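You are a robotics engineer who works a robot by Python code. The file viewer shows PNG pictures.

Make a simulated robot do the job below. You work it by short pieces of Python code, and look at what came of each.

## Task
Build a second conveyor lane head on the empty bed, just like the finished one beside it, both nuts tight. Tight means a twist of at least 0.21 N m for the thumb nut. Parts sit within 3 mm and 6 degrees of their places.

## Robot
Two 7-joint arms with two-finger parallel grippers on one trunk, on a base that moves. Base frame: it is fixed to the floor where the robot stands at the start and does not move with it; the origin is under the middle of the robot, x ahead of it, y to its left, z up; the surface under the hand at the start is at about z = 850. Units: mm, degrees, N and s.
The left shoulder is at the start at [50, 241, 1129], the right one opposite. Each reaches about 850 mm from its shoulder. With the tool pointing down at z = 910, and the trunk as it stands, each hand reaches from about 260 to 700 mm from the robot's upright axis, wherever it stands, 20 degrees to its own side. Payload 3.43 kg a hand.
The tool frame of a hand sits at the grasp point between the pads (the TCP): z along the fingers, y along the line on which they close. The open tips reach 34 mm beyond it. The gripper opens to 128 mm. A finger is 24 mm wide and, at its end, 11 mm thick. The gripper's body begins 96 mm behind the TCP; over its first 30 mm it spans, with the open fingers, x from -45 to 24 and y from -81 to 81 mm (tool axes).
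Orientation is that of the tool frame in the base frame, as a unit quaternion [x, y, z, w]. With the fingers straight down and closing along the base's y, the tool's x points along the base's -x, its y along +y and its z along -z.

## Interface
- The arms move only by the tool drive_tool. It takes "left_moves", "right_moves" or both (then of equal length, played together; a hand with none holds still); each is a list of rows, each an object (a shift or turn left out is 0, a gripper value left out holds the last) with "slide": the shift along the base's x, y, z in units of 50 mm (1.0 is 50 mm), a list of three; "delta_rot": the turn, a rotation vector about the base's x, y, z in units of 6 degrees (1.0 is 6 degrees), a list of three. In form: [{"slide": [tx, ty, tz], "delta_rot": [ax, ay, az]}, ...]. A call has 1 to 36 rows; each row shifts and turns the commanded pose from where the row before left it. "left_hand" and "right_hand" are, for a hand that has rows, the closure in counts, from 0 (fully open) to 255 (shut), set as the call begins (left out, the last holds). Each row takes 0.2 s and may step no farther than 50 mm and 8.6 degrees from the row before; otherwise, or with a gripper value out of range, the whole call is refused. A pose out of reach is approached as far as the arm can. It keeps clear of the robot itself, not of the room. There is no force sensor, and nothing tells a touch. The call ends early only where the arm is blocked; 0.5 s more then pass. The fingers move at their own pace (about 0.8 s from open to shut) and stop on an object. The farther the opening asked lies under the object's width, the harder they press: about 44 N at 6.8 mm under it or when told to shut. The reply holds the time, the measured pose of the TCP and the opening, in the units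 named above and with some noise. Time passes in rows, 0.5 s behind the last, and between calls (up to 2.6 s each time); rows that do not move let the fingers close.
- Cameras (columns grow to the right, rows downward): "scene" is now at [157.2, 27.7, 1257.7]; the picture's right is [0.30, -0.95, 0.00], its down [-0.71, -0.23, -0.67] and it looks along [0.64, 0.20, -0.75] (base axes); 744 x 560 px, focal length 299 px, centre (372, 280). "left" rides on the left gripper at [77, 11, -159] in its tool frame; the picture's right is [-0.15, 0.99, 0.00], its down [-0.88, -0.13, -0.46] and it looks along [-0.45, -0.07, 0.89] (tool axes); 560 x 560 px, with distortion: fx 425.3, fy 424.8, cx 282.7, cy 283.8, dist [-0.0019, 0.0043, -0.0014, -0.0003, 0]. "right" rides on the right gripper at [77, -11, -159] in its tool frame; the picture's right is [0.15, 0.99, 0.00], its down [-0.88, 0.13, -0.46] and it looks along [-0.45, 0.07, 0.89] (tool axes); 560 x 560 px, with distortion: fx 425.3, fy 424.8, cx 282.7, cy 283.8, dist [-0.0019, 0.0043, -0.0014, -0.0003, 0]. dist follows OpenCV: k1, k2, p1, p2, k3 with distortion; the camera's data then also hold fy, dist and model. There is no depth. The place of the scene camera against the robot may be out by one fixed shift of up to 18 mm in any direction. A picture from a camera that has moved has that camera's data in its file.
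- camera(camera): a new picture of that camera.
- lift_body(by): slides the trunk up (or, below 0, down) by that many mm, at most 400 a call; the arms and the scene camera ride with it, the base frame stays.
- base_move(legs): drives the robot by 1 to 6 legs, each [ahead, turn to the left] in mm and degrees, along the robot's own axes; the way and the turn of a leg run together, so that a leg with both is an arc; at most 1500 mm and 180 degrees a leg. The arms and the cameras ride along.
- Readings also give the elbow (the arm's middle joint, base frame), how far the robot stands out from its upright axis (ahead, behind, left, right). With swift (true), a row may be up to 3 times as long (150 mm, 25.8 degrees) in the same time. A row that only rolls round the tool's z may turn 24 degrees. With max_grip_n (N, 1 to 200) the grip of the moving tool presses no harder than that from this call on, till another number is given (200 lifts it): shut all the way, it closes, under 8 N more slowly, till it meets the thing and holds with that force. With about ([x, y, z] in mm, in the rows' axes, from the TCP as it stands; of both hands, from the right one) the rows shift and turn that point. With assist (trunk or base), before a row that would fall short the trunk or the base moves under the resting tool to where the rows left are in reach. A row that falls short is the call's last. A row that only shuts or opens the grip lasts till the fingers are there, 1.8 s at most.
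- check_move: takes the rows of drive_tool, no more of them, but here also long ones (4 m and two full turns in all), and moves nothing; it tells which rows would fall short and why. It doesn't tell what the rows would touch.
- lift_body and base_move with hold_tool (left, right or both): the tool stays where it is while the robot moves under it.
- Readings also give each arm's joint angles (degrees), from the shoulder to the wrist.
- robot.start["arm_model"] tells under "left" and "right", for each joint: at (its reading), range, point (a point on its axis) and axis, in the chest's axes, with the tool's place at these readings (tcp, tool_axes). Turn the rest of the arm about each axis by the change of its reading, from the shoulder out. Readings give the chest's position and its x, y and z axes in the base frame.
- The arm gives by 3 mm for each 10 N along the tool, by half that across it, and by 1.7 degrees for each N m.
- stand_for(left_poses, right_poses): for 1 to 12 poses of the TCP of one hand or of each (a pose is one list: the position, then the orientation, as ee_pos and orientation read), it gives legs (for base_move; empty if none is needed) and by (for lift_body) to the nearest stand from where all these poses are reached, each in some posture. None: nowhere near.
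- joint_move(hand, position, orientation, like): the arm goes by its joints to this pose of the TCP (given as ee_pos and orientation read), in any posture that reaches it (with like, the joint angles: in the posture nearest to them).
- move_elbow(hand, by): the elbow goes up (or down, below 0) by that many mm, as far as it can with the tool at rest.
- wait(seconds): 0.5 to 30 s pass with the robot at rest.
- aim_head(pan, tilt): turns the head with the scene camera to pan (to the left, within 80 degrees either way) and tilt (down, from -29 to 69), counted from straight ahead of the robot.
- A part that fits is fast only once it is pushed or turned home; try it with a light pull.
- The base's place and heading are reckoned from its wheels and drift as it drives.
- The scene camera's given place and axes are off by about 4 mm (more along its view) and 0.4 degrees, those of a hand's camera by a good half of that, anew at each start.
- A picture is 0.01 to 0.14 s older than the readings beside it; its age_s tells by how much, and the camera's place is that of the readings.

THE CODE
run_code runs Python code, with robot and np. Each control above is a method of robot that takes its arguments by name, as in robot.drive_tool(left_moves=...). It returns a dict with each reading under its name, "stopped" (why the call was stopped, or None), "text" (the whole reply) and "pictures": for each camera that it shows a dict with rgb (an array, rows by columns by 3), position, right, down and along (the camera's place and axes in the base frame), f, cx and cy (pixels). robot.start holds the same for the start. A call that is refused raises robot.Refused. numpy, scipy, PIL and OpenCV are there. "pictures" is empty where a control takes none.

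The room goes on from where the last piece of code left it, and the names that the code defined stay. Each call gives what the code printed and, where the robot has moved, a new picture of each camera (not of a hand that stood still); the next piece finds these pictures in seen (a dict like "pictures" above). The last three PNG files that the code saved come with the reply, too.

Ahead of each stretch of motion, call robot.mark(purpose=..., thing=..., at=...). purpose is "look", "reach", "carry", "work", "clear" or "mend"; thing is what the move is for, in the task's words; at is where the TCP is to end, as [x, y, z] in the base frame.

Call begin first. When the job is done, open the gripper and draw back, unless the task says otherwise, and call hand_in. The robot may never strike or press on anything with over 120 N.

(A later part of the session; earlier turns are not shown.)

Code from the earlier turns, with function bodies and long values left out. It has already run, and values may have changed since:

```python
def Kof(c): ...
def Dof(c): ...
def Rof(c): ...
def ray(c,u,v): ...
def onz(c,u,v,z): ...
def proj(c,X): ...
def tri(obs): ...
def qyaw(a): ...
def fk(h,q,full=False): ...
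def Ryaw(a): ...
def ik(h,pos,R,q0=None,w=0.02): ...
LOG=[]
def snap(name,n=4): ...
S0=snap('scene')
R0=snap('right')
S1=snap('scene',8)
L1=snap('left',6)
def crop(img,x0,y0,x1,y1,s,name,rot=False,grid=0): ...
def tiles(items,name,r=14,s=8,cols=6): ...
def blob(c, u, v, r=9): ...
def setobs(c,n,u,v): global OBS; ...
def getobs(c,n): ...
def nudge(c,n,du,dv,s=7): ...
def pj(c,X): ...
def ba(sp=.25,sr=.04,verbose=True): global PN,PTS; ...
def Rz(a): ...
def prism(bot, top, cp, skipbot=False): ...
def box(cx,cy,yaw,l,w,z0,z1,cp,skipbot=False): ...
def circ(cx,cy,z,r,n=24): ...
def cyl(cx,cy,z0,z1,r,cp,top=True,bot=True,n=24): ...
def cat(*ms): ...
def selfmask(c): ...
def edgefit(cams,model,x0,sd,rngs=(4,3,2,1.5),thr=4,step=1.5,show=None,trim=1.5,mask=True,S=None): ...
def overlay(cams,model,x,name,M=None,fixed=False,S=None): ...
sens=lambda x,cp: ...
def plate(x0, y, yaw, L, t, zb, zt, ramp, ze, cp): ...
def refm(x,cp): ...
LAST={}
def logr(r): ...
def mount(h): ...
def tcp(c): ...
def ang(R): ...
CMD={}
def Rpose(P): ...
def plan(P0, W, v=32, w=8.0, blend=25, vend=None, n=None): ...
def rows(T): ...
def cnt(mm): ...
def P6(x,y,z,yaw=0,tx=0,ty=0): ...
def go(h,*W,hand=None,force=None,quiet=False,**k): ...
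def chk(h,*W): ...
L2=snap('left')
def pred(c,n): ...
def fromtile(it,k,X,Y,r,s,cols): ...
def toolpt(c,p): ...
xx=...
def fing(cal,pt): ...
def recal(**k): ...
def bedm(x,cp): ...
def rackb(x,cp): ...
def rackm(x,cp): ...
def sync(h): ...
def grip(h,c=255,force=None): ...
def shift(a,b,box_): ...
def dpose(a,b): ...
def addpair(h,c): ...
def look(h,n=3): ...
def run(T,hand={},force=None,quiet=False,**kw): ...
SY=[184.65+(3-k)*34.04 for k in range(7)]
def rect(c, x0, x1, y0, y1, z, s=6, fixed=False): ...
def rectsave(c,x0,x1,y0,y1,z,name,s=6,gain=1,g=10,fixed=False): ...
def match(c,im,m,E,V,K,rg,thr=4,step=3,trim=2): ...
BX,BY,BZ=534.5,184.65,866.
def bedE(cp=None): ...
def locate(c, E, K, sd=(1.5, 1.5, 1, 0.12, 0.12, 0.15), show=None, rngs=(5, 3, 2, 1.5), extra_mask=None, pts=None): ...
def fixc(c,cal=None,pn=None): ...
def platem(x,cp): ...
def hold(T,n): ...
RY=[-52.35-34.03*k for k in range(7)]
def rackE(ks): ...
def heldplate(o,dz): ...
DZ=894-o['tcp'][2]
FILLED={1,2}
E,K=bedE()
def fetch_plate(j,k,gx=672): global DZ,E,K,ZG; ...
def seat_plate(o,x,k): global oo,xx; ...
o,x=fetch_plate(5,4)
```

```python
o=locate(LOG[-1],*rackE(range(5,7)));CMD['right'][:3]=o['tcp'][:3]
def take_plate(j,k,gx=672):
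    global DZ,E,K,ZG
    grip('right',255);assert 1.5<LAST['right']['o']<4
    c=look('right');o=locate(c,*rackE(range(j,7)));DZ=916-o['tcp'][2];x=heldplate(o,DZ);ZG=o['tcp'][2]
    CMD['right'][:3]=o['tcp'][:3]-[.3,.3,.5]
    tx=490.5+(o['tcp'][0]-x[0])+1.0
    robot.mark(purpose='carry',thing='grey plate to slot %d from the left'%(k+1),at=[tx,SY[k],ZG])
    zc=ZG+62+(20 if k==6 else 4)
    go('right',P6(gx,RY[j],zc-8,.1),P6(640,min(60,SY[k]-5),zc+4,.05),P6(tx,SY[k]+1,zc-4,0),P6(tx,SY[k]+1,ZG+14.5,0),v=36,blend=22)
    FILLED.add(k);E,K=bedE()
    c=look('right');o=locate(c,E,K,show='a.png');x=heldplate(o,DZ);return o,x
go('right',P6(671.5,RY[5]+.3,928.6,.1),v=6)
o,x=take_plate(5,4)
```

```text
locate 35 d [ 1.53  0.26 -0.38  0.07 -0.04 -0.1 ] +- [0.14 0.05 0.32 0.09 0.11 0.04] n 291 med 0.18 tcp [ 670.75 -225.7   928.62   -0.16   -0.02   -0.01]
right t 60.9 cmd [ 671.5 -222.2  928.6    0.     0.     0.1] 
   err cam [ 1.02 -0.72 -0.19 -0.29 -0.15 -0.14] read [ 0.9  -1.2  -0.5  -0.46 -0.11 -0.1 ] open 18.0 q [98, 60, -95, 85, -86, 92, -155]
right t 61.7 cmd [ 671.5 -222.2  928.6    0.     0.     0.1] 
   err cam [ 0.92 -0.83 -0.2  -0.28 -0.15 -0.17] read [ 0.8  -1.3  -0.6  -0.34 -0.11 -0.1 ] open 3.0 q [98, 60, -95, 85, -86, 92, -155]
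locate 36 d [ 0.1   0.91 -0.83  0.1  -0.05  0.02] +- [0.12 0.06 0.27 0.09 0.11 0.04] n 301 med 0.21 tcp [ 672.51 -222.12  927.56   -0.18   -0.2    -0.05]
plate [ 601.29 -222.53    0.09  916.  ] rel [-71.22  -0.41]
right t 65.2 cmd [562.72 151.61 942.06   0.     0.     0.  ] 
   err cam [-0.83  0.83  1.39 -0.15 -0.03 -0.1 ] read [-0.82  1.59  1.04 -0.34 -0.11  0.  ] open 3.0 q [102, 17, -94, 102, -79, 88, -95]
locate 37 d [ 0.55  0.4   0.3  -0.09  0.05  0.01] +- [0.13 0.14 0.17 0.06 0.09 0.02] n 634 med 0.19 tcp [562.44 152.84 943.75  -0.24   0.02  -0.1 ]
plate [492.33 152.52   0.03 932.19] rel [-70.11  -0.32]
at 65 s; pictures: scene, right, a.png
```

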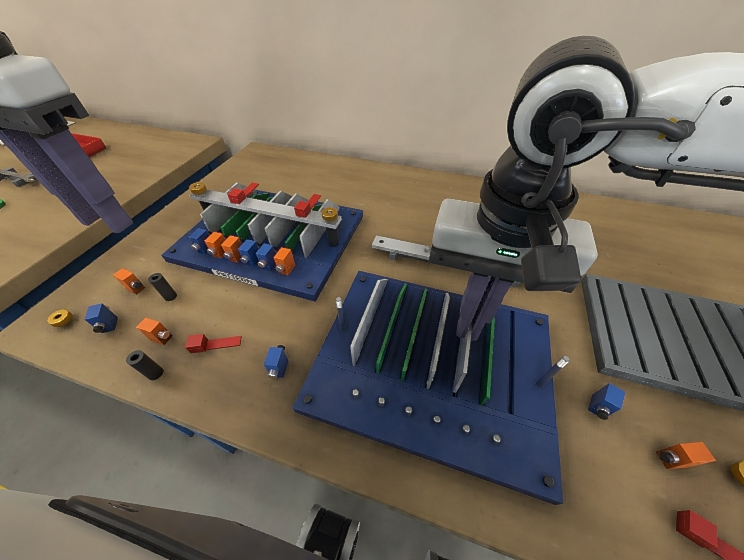

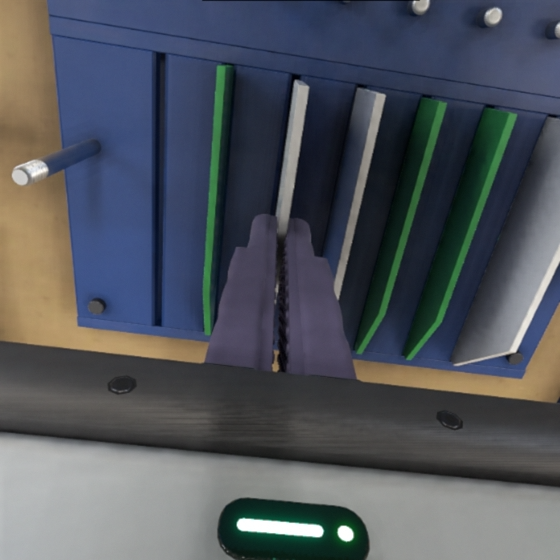

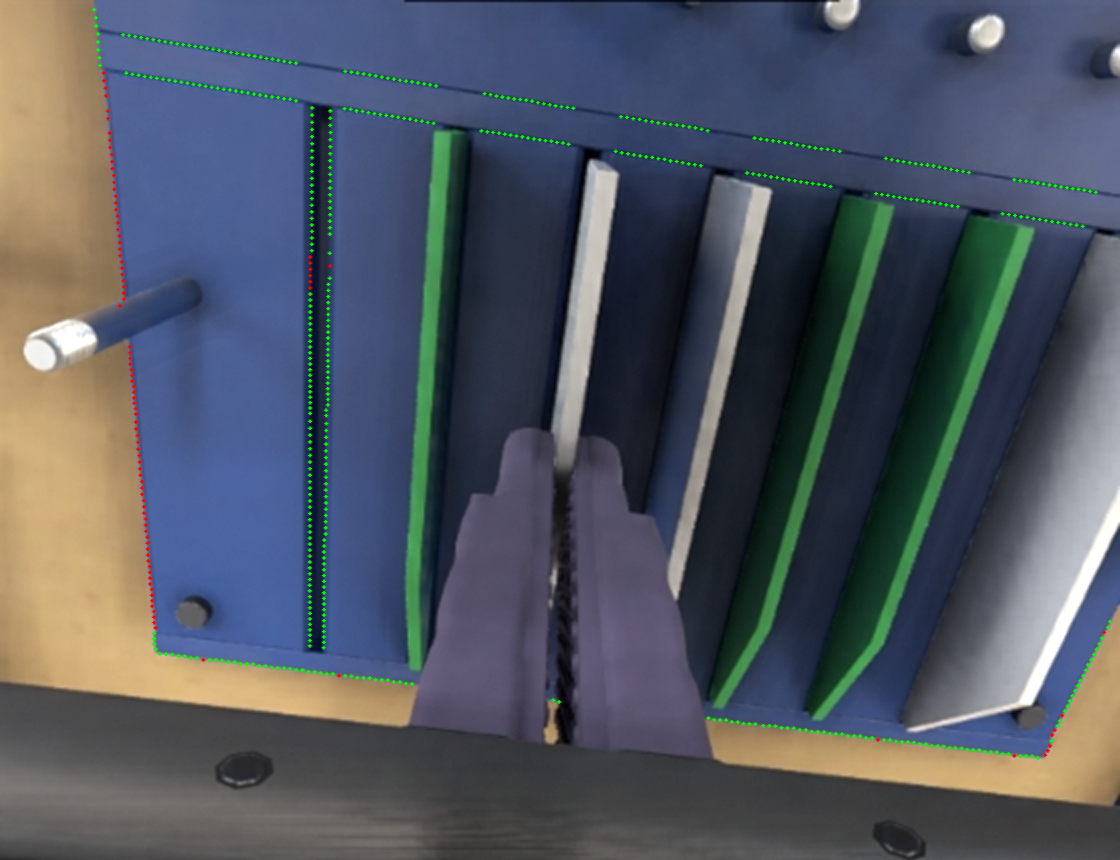

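```python
def seat2(o,x,k,front):
    global oo,xx
    yc=x[1]+80*np.radians(x[2])
    d=np.array([490.55-front,(SY[k]-yc)*.9,0,0,0,.02-x[2]]);print('corr',d)
    assert abs(d[0])<3.5 and abs(d[1])<3.5 and abs(d[5])<.6
    ez=o['tcp'][2]-CMD['right'][2]
    b=CMD['right']+d;go('right',b+[0,0,-2.5,0,0,0],np.r_[b[:2],ZG-1.2-ez*.6,b[3:]],v=6,blend=1)
    oo=locate(look('right'),E,K);xx=heldplate(oo,DZ);print('height over the rack height',oo['tcp'][2]-ZG)
seat2(o,x,4,492.25)
```

```text
corr [-1.7  -1.75  0.    0.    0.   -0.01]
right t 66.4 cmd [561.02 149.86 925.35   0.     0.    -0.01] 
   err cam [ 0.25  1.18  2.6  -0.23 -0.04 -0.01] read [-0.32  1.94  3.05 -0.34 -0.11  0.01] open 3.0 q [100, 17, -95, 103, -81, 86, -95]
locate 38 d [-0.66  0.16  0.77 -0.02  0.03 -0.11] +- [0.1  0.12 0.18 0.06 0.09 0.02] n 639 med 0.16 tcp [560.61 151.2  928.72  -0.25  -0.01  -0.13]
plate [490.5  150.88   0.01 917.16] rel [-70.11  -0.32]
height over the rack height 1.1567633756304758
at 66 s; pictures: scene, right
```

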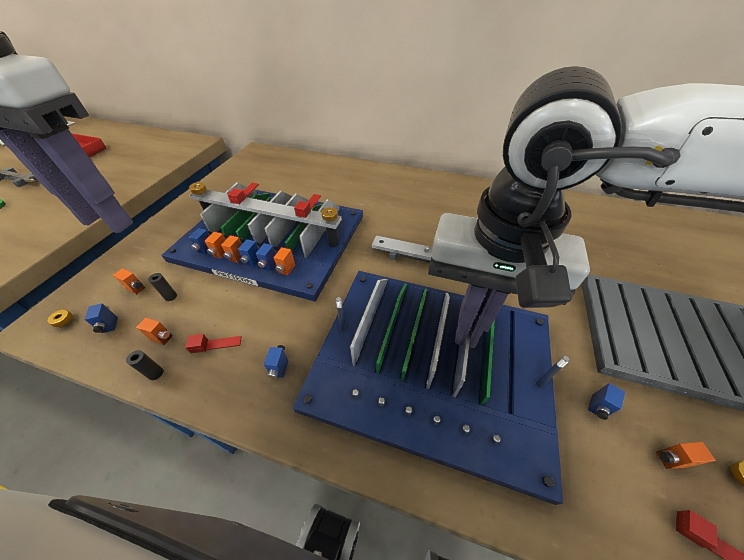

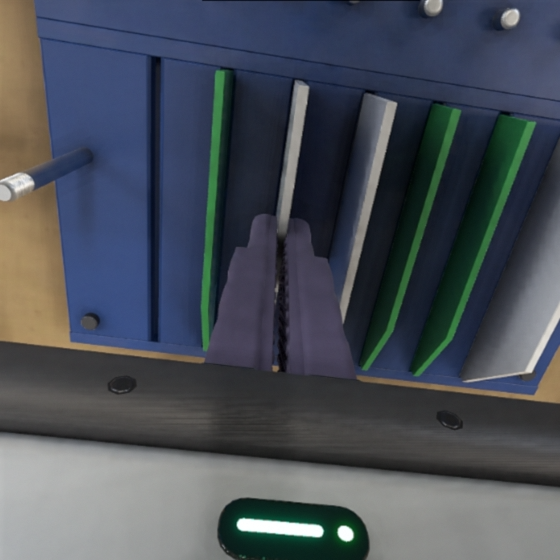

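```python
robot.mark(purpose='clear',thing='plate just set in its slot',at=[561,151,985])
grip('right',cnt(18));assert LAST['right']['o']>12
o=locate(look('right'),E,K);CMD['right'][:3]=o['tcp'][:3]+[.6,.3,0]
robot.mark(purpose='reach',thing='last grey plate in the rack',at=[672,RY[6],928])
b=CMD['right'].copy();b[2]=975
go('right',b,P6(620,60,992),P6(672,RY[6]+.5,985,.1),P6(672,RY[6]+.5,963,.1),P6(672,RY[6]+.5,928,.1),v=36,blend=22)
def rackE(ks):
    E=[];K=[]
    for k in range(7):
        y=RY[k]
        if k in ks:
            for s in(-1,1):E.append(([602.3,y-.13+s*1.92,916],[715,y+.1+s*1.92,916]));K.append(0)
        else:
            for s in(-1,1):E.append(([601,y-.13+s*2.35,864.9],[763,y+.17+s*2.35,864.9]));K.append(0)
        if k<6:E.append(([600.15,y-5,866.2],[600.15,y-29,866.2]));K.append(1)
    E+=[([592.1,-37,866.2],[592.6,-270,866.2]),([771.8,-36.5,866.2],[772.3,-270,866.2])];K+=[0,0]
    return np.array(E,float),K
o=locate(look('right'),*rackE([6]),show='a.png');x=heldplate(o,916-o['tcp'][2])
```

```text
right t 67.1 cmd [561.02 149.86 925.35   0.     0.    -0.01] 
   err cam [-0.56  1.52  1.93 -0.27  0.01 -0.06] read [ 0.78  1.44  2.15 -0.46 -0.11  0.01] open 18.1 q [100, 17, -95, 103, -81, 86, -95]
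locate 39 d [ 0.32 -0.16  0.1  -0.05 -0.02 -0.07] +- [0.1  0.12 0.18 0.06 0.09 0.02] n 629 med 0.20 tcp [560.78 151.23 927.38  -0.32  -0.    -0.13]
right t 70.7 cmd [ 672.   -256.03  928.      0.      0.      0.1 ] 
   err cam [-0.74  0.65  0.85 -0.22 -0.04 -0.22] read [ 0.2  -0.57  0.1  -0.34 -0.11 -0.1 ] open 18.1 q [97, 62, -93, 81, -88, 93, -160]
locate 40 d [ 1.22 -0.13 -0.97  0.02  0.03  0.11] +- [0.13 0.06 0.3  0.07 0.08 0.04] n 566 med 0.18 tcp [ 672.47 -255.51  927.87   -0.21   -0.02   -0.01]
plate [ 602.33 -256.61    0.11  916.  ] rel [-70.14  -1.1 ]
at 71 s; pictures: scene, right, a.png
```

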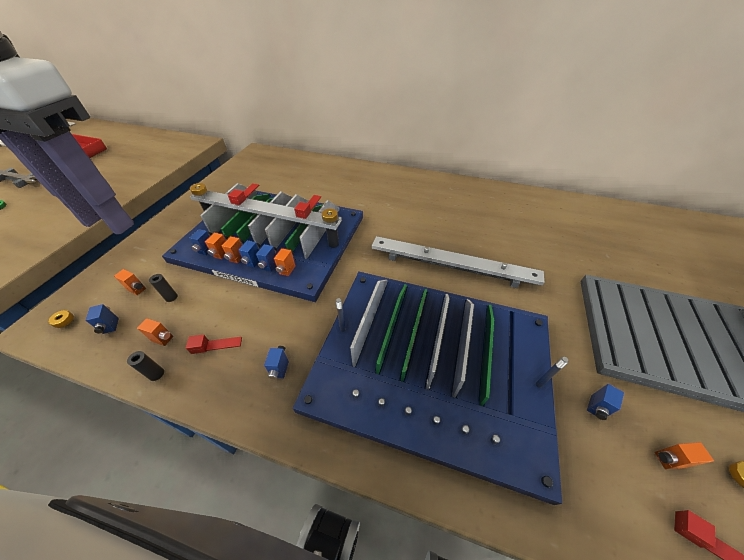

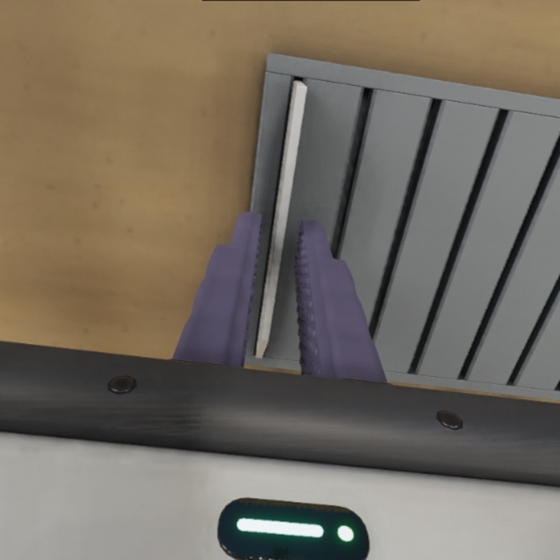

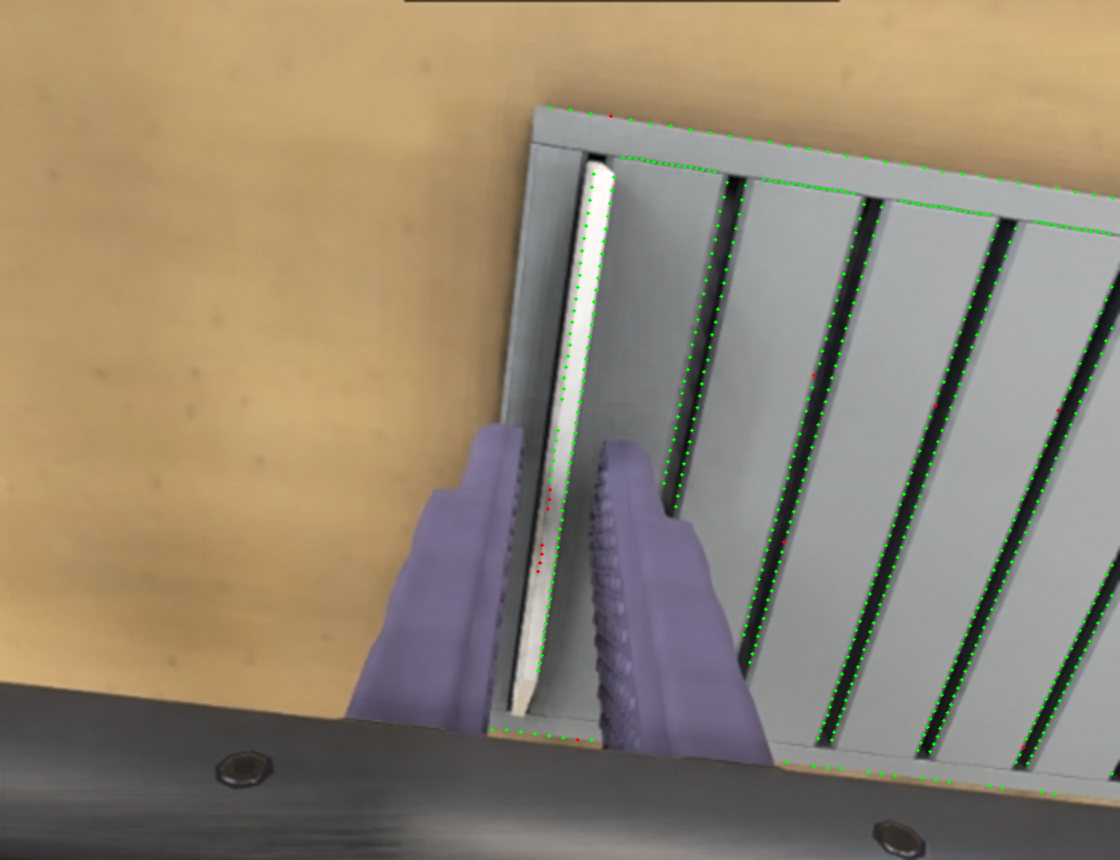

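```python
_bedE=bedE
PLACED={0,1,2,3,4,5}
def bedE():
    E,K=_bedE();E=list(E)
    for k in PLACED:
        zt=894 if k in(1,2,5) else 916
        for s in(-1,1):E.append(np.array([[492,SY[k]+s*1.92,zt],[602,SY[k]+s*1.92,zt]]));K.append(0)
    return np.array(E),K
o,x=take_plate(6,6)
```

```text
right t 71.5 cmd [ 672.   -256.03  928.      0.      0.      0.1 ] 
   err cam [-0.78  0.38  0.53 -0.27 -0.06 -0.24] read [ 0.1  -0.77 -0.2  -0.46 -0.11 -0.1 ] open 2.9 q [96, 62, -93, 81, -88, 93, -160]
locate 41 d [ 1.41 -0.03 -1.04 -0.01 -0.02  0.11] +- [0.14 0.1  0.34 0.09 0.09 0.04] n 517 med 0.19 tcp [ 672.62 -255.68  927.49   -0.27   -0.07   -0.02]
plate [ 601.54 -256.05    0.21  916.  ] rel [-71.09  -0.37]
right t 75.1 cmd [562.59  83.53 941.99   0.     0.     0.  ] 
   err cam [-0.73  1.04 -0.17 -0.24 -0.05  0.07] read [-0.89 -0.63 -0.49 -0.34 -0.11  0.  ] open 2.9 q [102, 30, -94, 111, -80, 88, -99]
locate 42 d [-0.27 -1.19  0.02 -0.09  0.06 -0.14] +- [0.11 0.09 0.1  0.06 0.08 0.03] n 706 med 0.24 tcp [561.59  83.38 941.84  -0.32   0.    -0.08]
plate [491.37  83.14   0.07 930.35] rel [-70.21  -0.24]
at 75 s; pictures: scene, right, a.png
```

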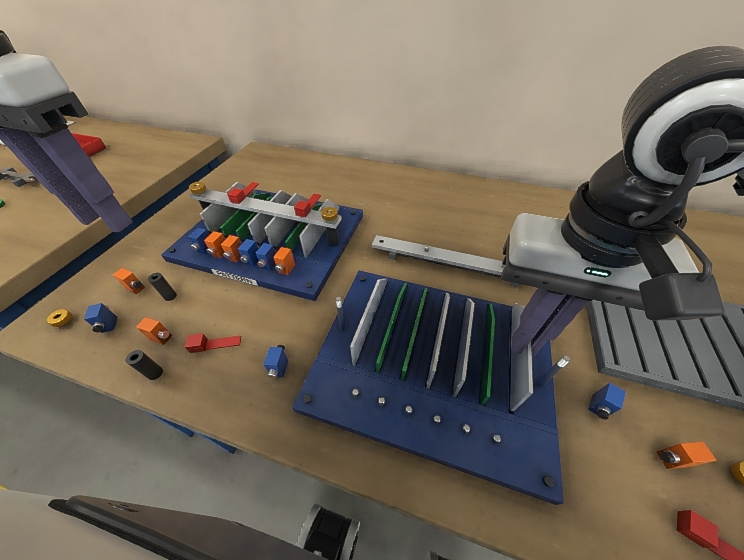

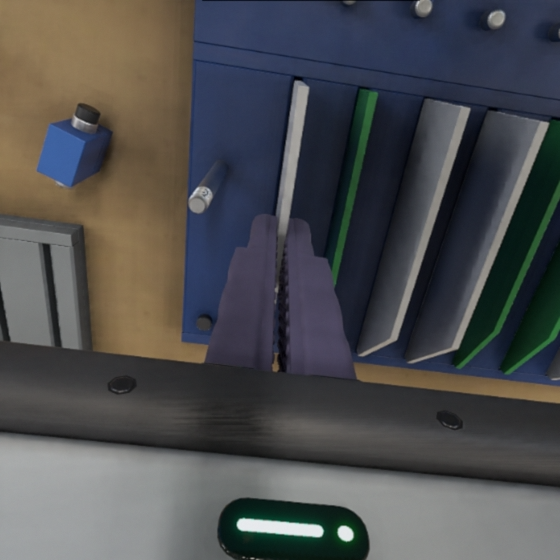

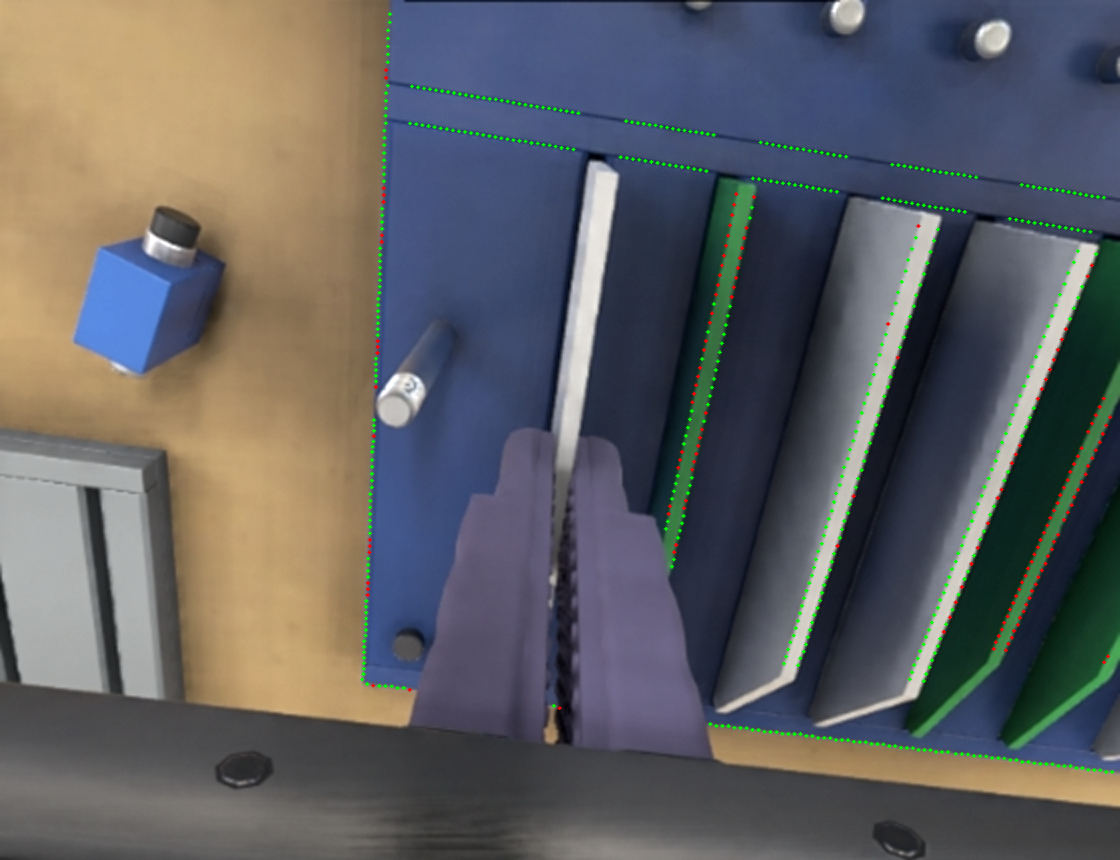

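```python
o42=o
seat2(o,x,6,491.3)
PLACED.add(6)
```

```text
corr [-0.75 -0.64  0.    0.    0.   -0.05]
right t 76.1 cmd [561.84  82.89 926.38   0.     0.    -0.05] 
   err cam [ 0.97  0.16  0.73 -0.12 -0.    0.02] read [0.16 0.71 2.12 0.   0.   0.05] open 2.9 q [100, 30, -95, 111, -82, 87, -99]
locate 43 d [-1.35 -0.27  1.13 -0.13  0.07 -0.09] +- [0.09 0.07 0.09 0.06 0.07 0.03] n 674 med 0.22 tcp [561.46  82.78 928.24  -0.25   0.07  -0.12]
plate [490.47  82.64  -0.06 916.75] rel [-70.99  -0.14]
height over the rack height 0.7471207139285525
at 76 s; pictures: scene, right
```

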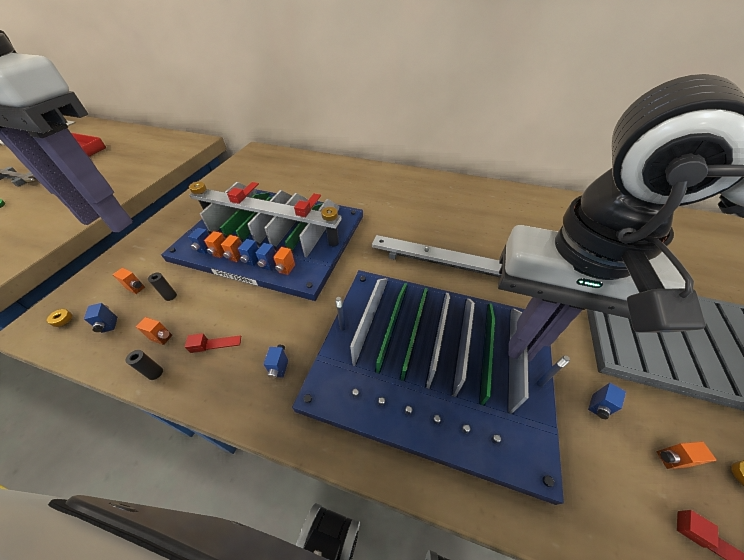

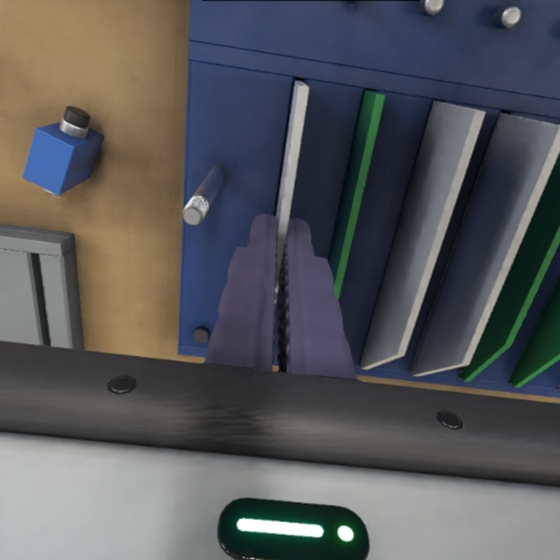

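```python
LOC={42:o42,43:oo}
sv=(set(FILLED),set(PLACED))
for i,F,Pl in((13,{1},set()),(17,{1},set()),(20,{1,2},{1}),(25,{1,2,5},{1,2}),(26,{1,2,5},{1,2}),(29,{0,1,2,5},{1,2,5}),(30,{0,1,2,5},{1,2,5}),(33,{0,1,2,3,5},{0,1,2,5}),(37,{0,1,2,3,4,5},{0,1,2,3,5}),(4,set(),set()),(5,set(),set())):
    FILLED=F;PLACED=set();LOC[i]=locate(LOG[i],*bedE())
FILLED,PLACED=sv
x=edgefit([LOC[42],LOC[43],LOC[5]],sens,[542,-30,-20,26,18,850,887],[5,5,10,3,3,.3,5],show='a.png');print(x);B3=x
x=edgefit([LOC[29],LOC[30],LOC[4]],sens,[462,387,12,26,18,850,887],[5,5,10,.5,.5,.3,2],show='b.png');print(x);B2=x
crop(LOG[29],465,0,560,115,9,'c.png')
```

```text
locate 13 d [-0.26 -0.28  0.38  0.11 -0.   -0.08] +- [0.08 0.09 0.12 0.06 0.07 0.02] n 1040 med 0.20 tcp [557.68 251.38 926.81  -0.09  -0.18   0.1 ]
locate 17 d [-0.35 -0.88 -0.32  0.13 -0.04 -0.11] +- [0.06 0.07 0.09 0.06 0.07 0.02] n 992 med 0.20 tcp [560.86 253.09 905.56   0.02  -0.16   0.06]
locate 20 d [-1.15 -0.11  0.51  0.09  0.1  -0.14] +- [0.07 0.08 0.08 0.05 0.06 0.02] n 1178 med 0.21 tcp [560.17 218.77 922.     0.03  -0.1    0.02]
locate 25 d [-1.44 -0.76  0.28 -0.16 -0.07 -0.15] +- [0.09 0.09 0.12 0.06 0.08 0.02] n 778 med 0.19 tcp [560.32 115.91 921.09  -0.42  -0.09  -0.12]
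locate 26 d [-1.72 -0.15 -0.46 -0.1  -0.01 -0.08] +- [0.07 0.07 0.12 0.07 0.09 0.02] n 791 med 0.19 tcp [559.61 116.82 905.78  -0.4   -0.13  -0.12]
locate 29 d [ 0.37  0.17 -1.54  0.01 -0.05 -0.05] +- [0.11 0.17 0.15 0.09 0.06 0.03] n 700 med 0.18 tcp [560.55 286.42 945.07  -0.29  -0.08  -0.08]
locate 30 d [-0.6   0.16  1.05  0.01 -0.01  0.  ] +- [0.08 0.14 0.14 0.09 0.06 0.03] n 715 med 0.18 tcp [561.68 287.15 929.22  -0.17  -0.14  -0.11]
locate 33 d [-1.11 -0.44  1.15  0.07  0.09 -0.07] +- [0.11 0.12 0.12 0.05 0.08 0.02] n 737 med 0.19 tcp [560.41 184.04 944.88  -0.18  -0.09  -0.12]
locate 37 d [ 0.55  0.4   0.3  -0.09  0.05  0.01] +- [0.13 0.14 0.17 0.06 0.09 0.02] n 634 med 0.19 tcp [562.49 152.76 943.76  -0.25   0.01  -0.09]
locate 4 d [ 0.04 -0.82 -0.73  0.07 -0.02 -0.05] +- [0.56 0.43 0.52 0.08 0.09 0.05] n 785 med 0.22 tcp [ 475.49  377.25 1179.27   -0.1    -0.04    0.16]
locate 5 d [-0.46  0.16  0.47  0.03 -0.04 -0.07] +- [0.49 0.39 0.25 0.08 0.09 0.03] n 1148 med 0.24 tcp [ 605.07  116.2  1135.95    0.08   -0.07    0.13]
[541.34 -29.51 -20.81  25.69  17.57 849.82 887.37]
[461.43 387.63  13.56  25.67  17.78 849.41 886.96]
at 76 s; pictures: a.png, b.png, c.png
```

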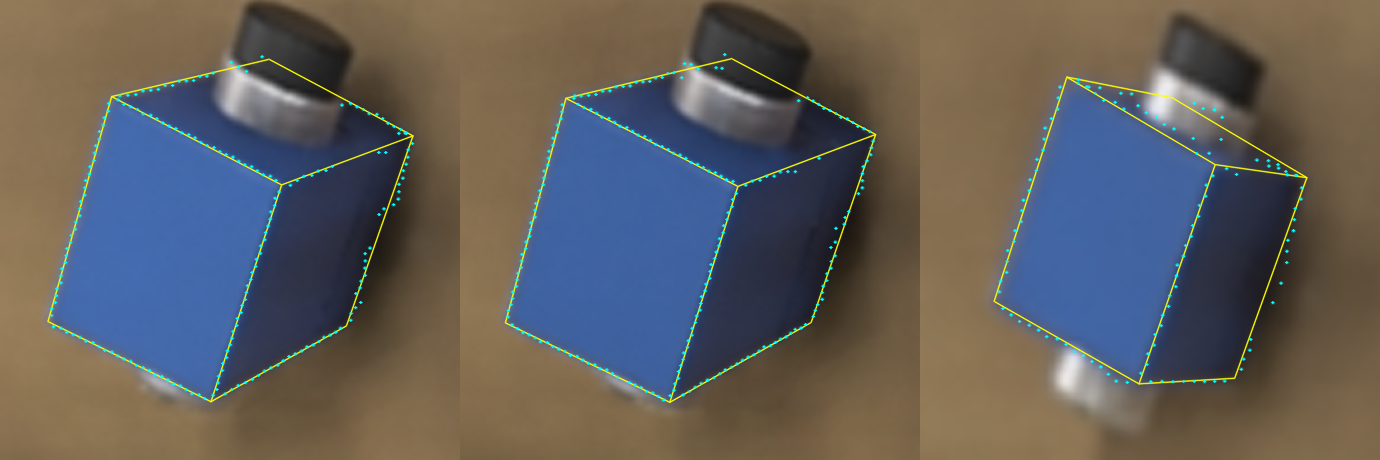

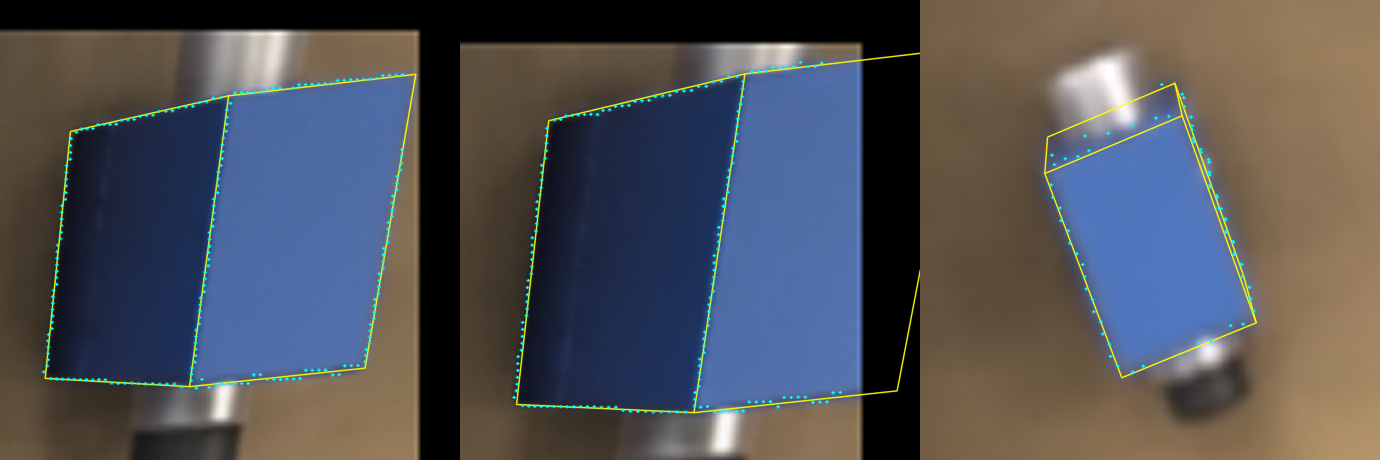

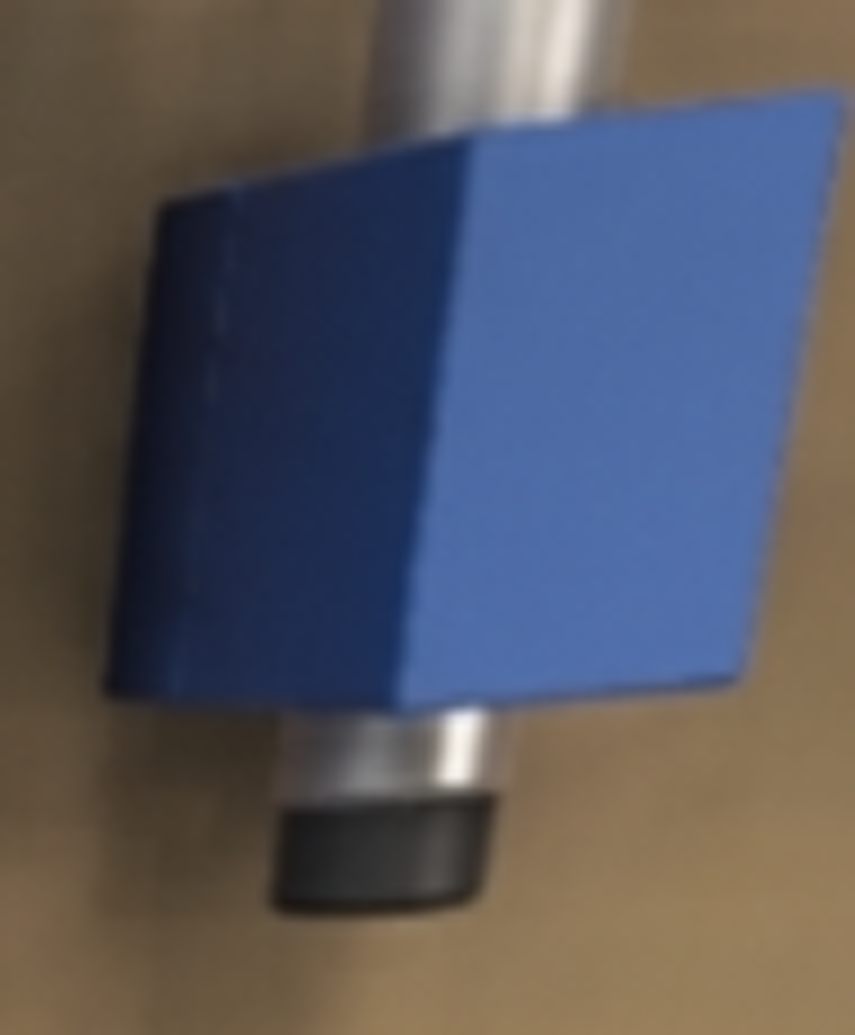

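```python
PY=[BY+(2.5-k)*34.04 for k in range(6)];PX=453.3
def pinm(x,cp): return cat(cyl(x[0],x[1],866,x[2],x[3],cp,top=False),circ(x[0],x[1],x[4],x[5]),circ(x[0],x[1],x[2],x[3]))
overlay([LOC[42],LOC[43],LOC[25],LOC[33],LOC[37],LOC[4]],pinm,[PX,PY[2],874,3.9,877,3],'a.png')
def studm(x,cp): return cat(cyl(x[0],x[1],866,x[2],x[3],cp,top=False),circ(x[0],x[1],x[4],x[5]))
overlay([LOC[25],LOC[37],LOC[42]],studm,[540,47.5,936,4,939,3.3],'b.png',S=520)
overlay([LOC[13],LOC[17],LOC[29]],studm,[539.6,322,936,4,939,3.3],'c.png',S=520)
```

```text
at 76 s; pictures: a.png, b.png, c.png
```

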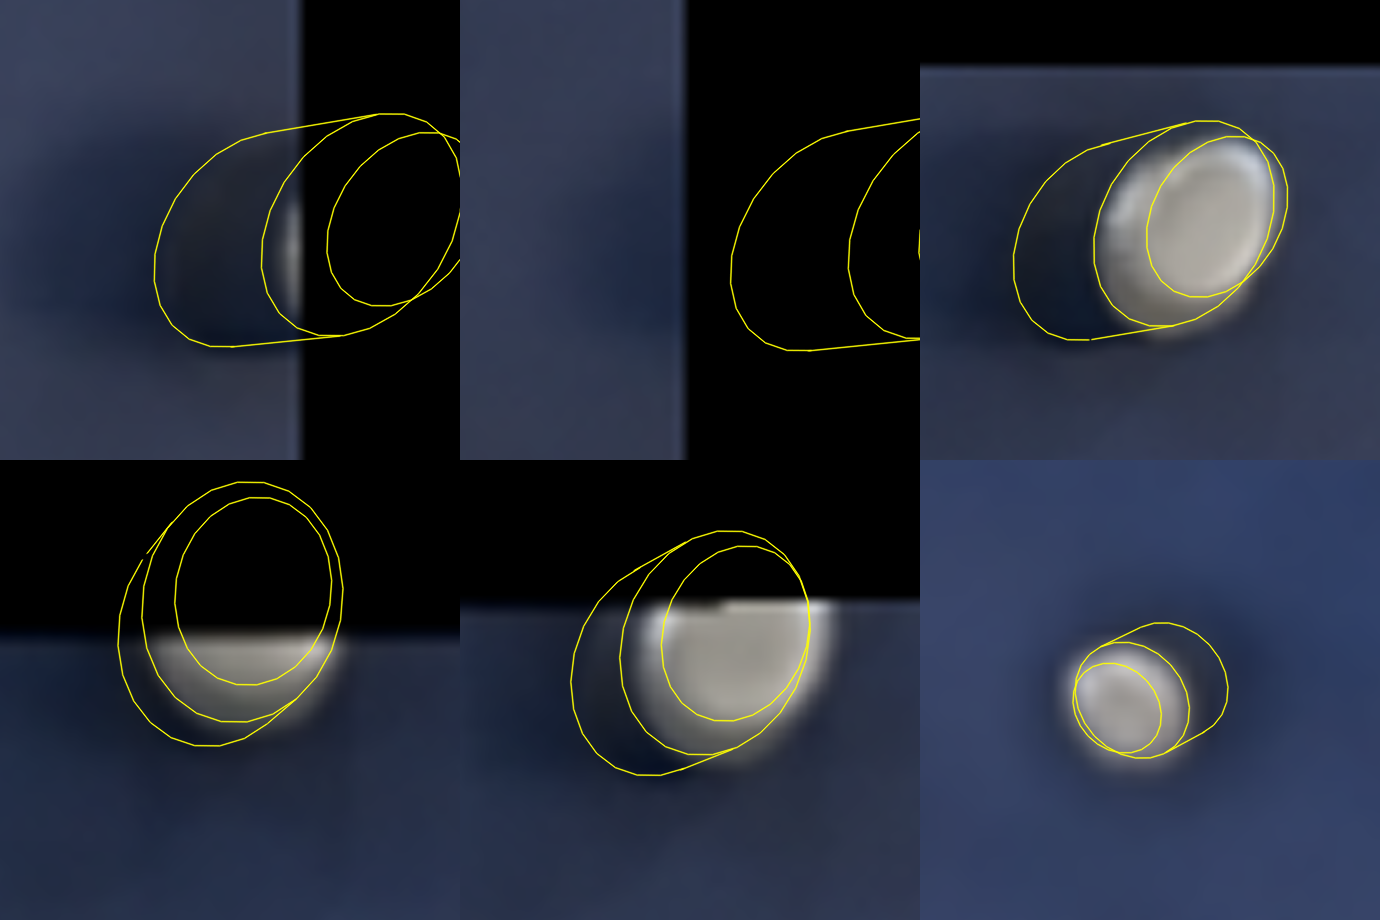

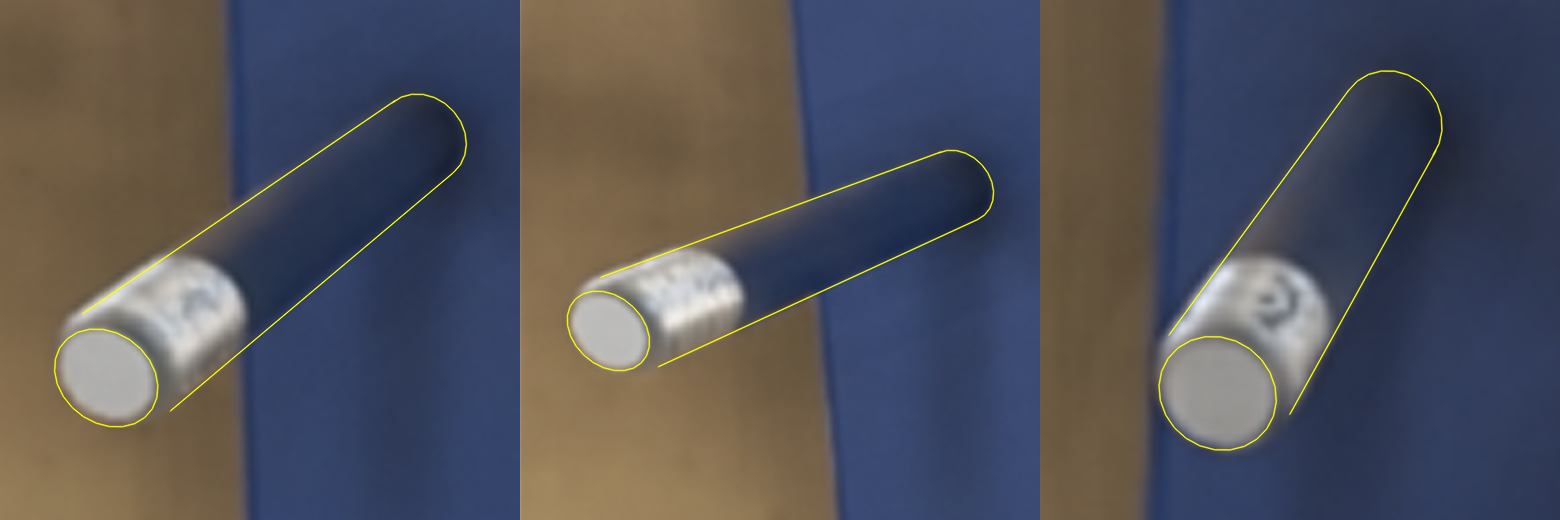

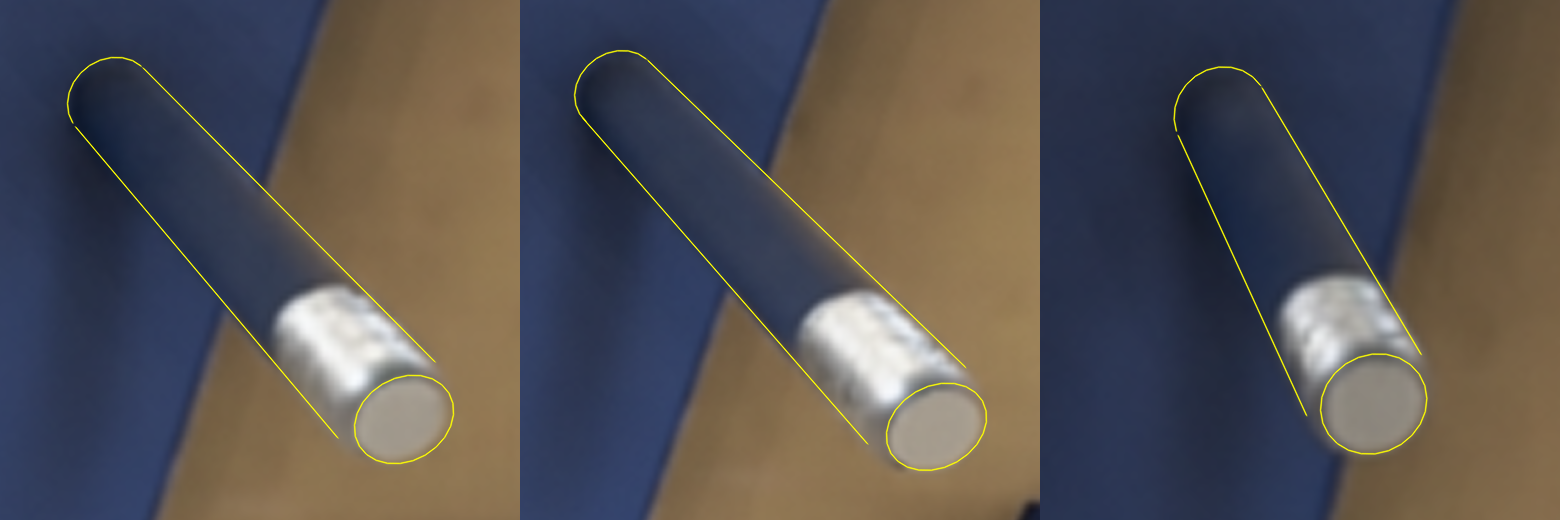

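```python
tip=lambda x,cp:circ(x[0],x[1],x[2],x[3])
STR=edgefit([LOC[i] for i in(25,26,37,42,43)],tip,[540,47.5,939,3.1],[1,1,2,.5],rngs=(2,1.5,1),mask=False);print(STR)
STL=edgefit([LOC[i] for i in(13,17,20,29,30)],tip,[539.6,322,939,3.1],[1,1,2,.5],rngs=(2,1.5,1),mask=False);print(STL)
def cone(cx,cy,z0,r0,z1,r1,cp,n=24):
    # silhouette of a truncated cone
    a=np.linspace(0,2*np.pi,n+1);u=np.c_[np.cos(a),np.sin(a),0*a];A=u*r0+[cx,cy,z0];B=u*r1+[cx,cy,z1]
    um=(u[:-1]+u[1:])/2;nn=um*(z1-z0)+[0,0,r0-r1];vis=((cp-(A[:-1]+A[1:])/2)*nn).sum(1)>0
    return [(A[i],A[i+1]) for i in range(n)]+[(B[i],B[i+1]) for i in range(n)],list(vis)+list(~vis)
def pinsm(x,cp): return cat(*[cone(x[0],x[1]+(2.5-k)*34.04,x[2],x[3],x[2]+x[5],x[4],cp) for k in range(6)])
xp=edgefit([LOC[i] for i in(20,25,26,33,37,42,43,4)],pinsm,[453.6,BY,874,3.7,2.8,2.5],[1,1,1,.5,.5,1],rngs=(2,1.5,1),mask=False);print(xp)
def sfit(cams,x,y,yaw,show=None,z=850,sd=(5,5,10),rngs=(5,3,2,1.5)):
    r=edgefit(cams,lambda x,cp:box(x[0],x[1],x[2],25.8,17.8,z,z+37.5,cp),[x,y,yaw],sd,show=show,rngs=rngs);return r
f2=fixc(L2)
for n,(u,v) in dict(o2=(201,91),b1=(341,59),o1=(378,162)).items():print(n,onz(f2,u,v,887.5))
print(onz(fixc(R0),226,210.5,887.5))
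O3=sfit([R0,S1,S0],*onz(fixc(R0),226,210.5,887.5)[:2],112,'a.png');print(O3)
O2=sfit([L2,L1,S1],*onz(f2,201,91,887.5)[:2],85,'b.png');print(O2)
B1=sfit([L2,S1],*onz(f2,341,59,887.5)[:2],210,'c.png');print(B1)
O1=sfit([L2,S1],*onz(f2,378,162,887.5)[:2],-100);print(O1)
```

```text
[539.95  47.53 938.85   3.08]
[539.9  322.15 938.69   3.  ]
[453.81 184.94 874.85   3.66   3.02   2.37]
o2 [448.96 584.68 887.5 ]
b1 [443.54 678.97 887.5 ]
o1 [512.82 700.03 887.5 ]
[ 500.96 -100.67  887.5 ]
[ 501.52 -101.28  111.82]
[449.47 583.9   90.04]
[443.34 679.51 217.13]
[515.23 700.11 -98.5 ]
at 76 s; pictures: a.png, b.png, c.png
```

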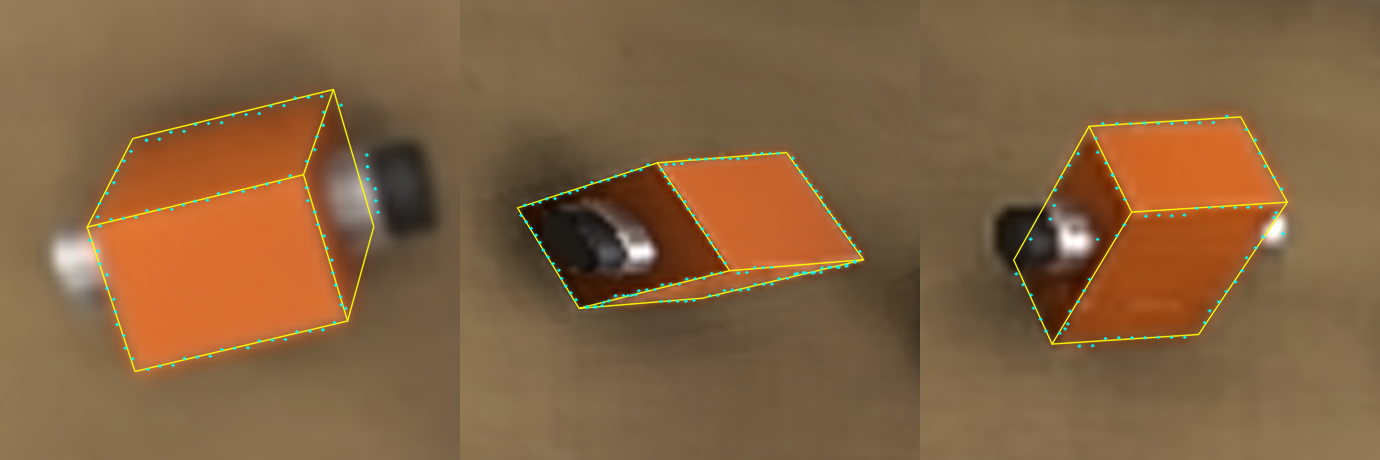

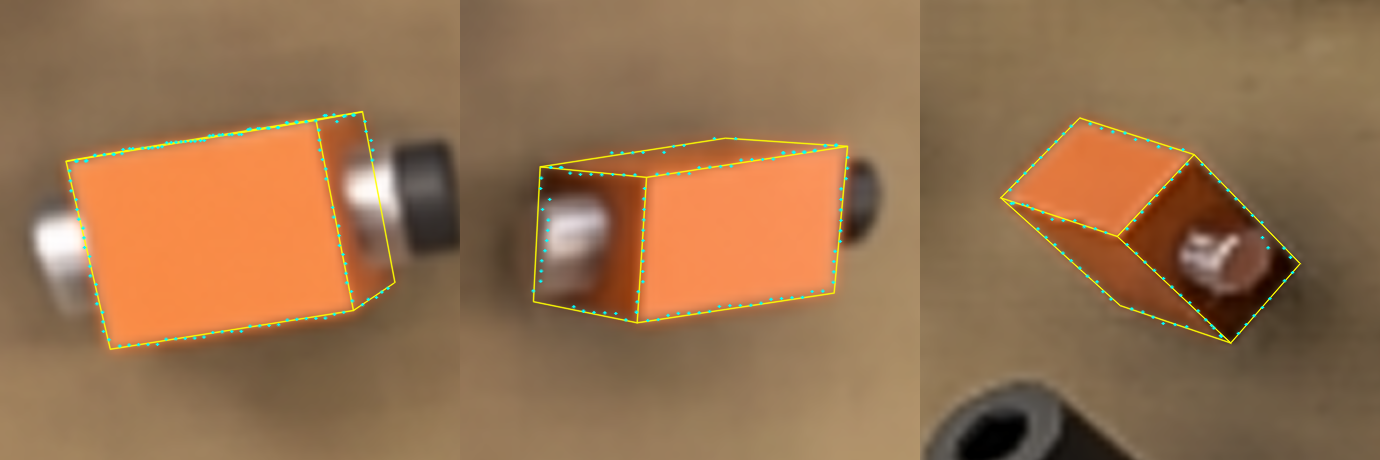

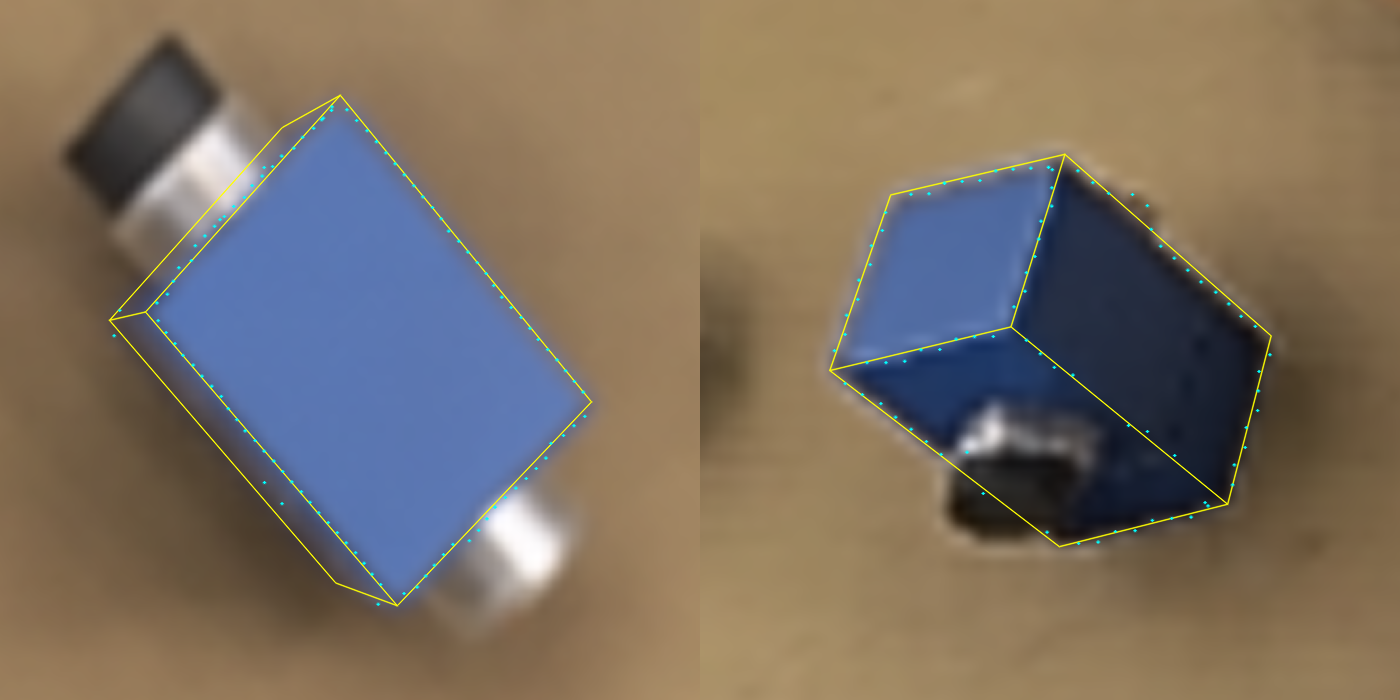

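```python
PX=453.75;PY=[184.85+(2.5-k)*34.04 for k in range(6)]
for k,cams in((5,[LOC[4],L2,LOC[29],S1]),(4,[LOC[4],L2,S1]),(1,[L2,S1]),(0,[LOC[4],L2,S1])):
    x=edgefit(cams,lambda x,cp:box(x[0],x[1],x[2],25.8,17.8,x[3],x[3]+37.5,cp),[PX+169.9,PY[k]+361,0,866],[3,3,3,2],show='a.png' if k==5 else None);print(k,x-[PX+169.9,PY[k]+361,0,0])
b=CMD['right'].copy();b[2]=985
chk('right',b,P6(541,-29.5,985,-20.8),P6(541,-29.5,900,-20.8),P6(541,-29.5,960,-20.8),P6(470,0,965,-90),P6(PX,PY[4],960,-180),P6(PX,PY[4],912,-180),P6(PX,PY[4],960,-180),P6(501,-101,960,-68),P6(501,-101,900,-68),P6(501,-101,960,-68),P6(PX,PY[5],960,-180),P6(PX,PY[5],912,-180))
```

```text
5 [ -0.38  -1.09   0.47 867.95]
4 [ -0.79  -1.07  -0.48 868.43]
1 [ -0.8   -1.16  -0.14 868.59]
0 [ -0.4   -1.16   0.03 868.07]
every row is in reach
at 76 s; pictures: scene, a.png
```

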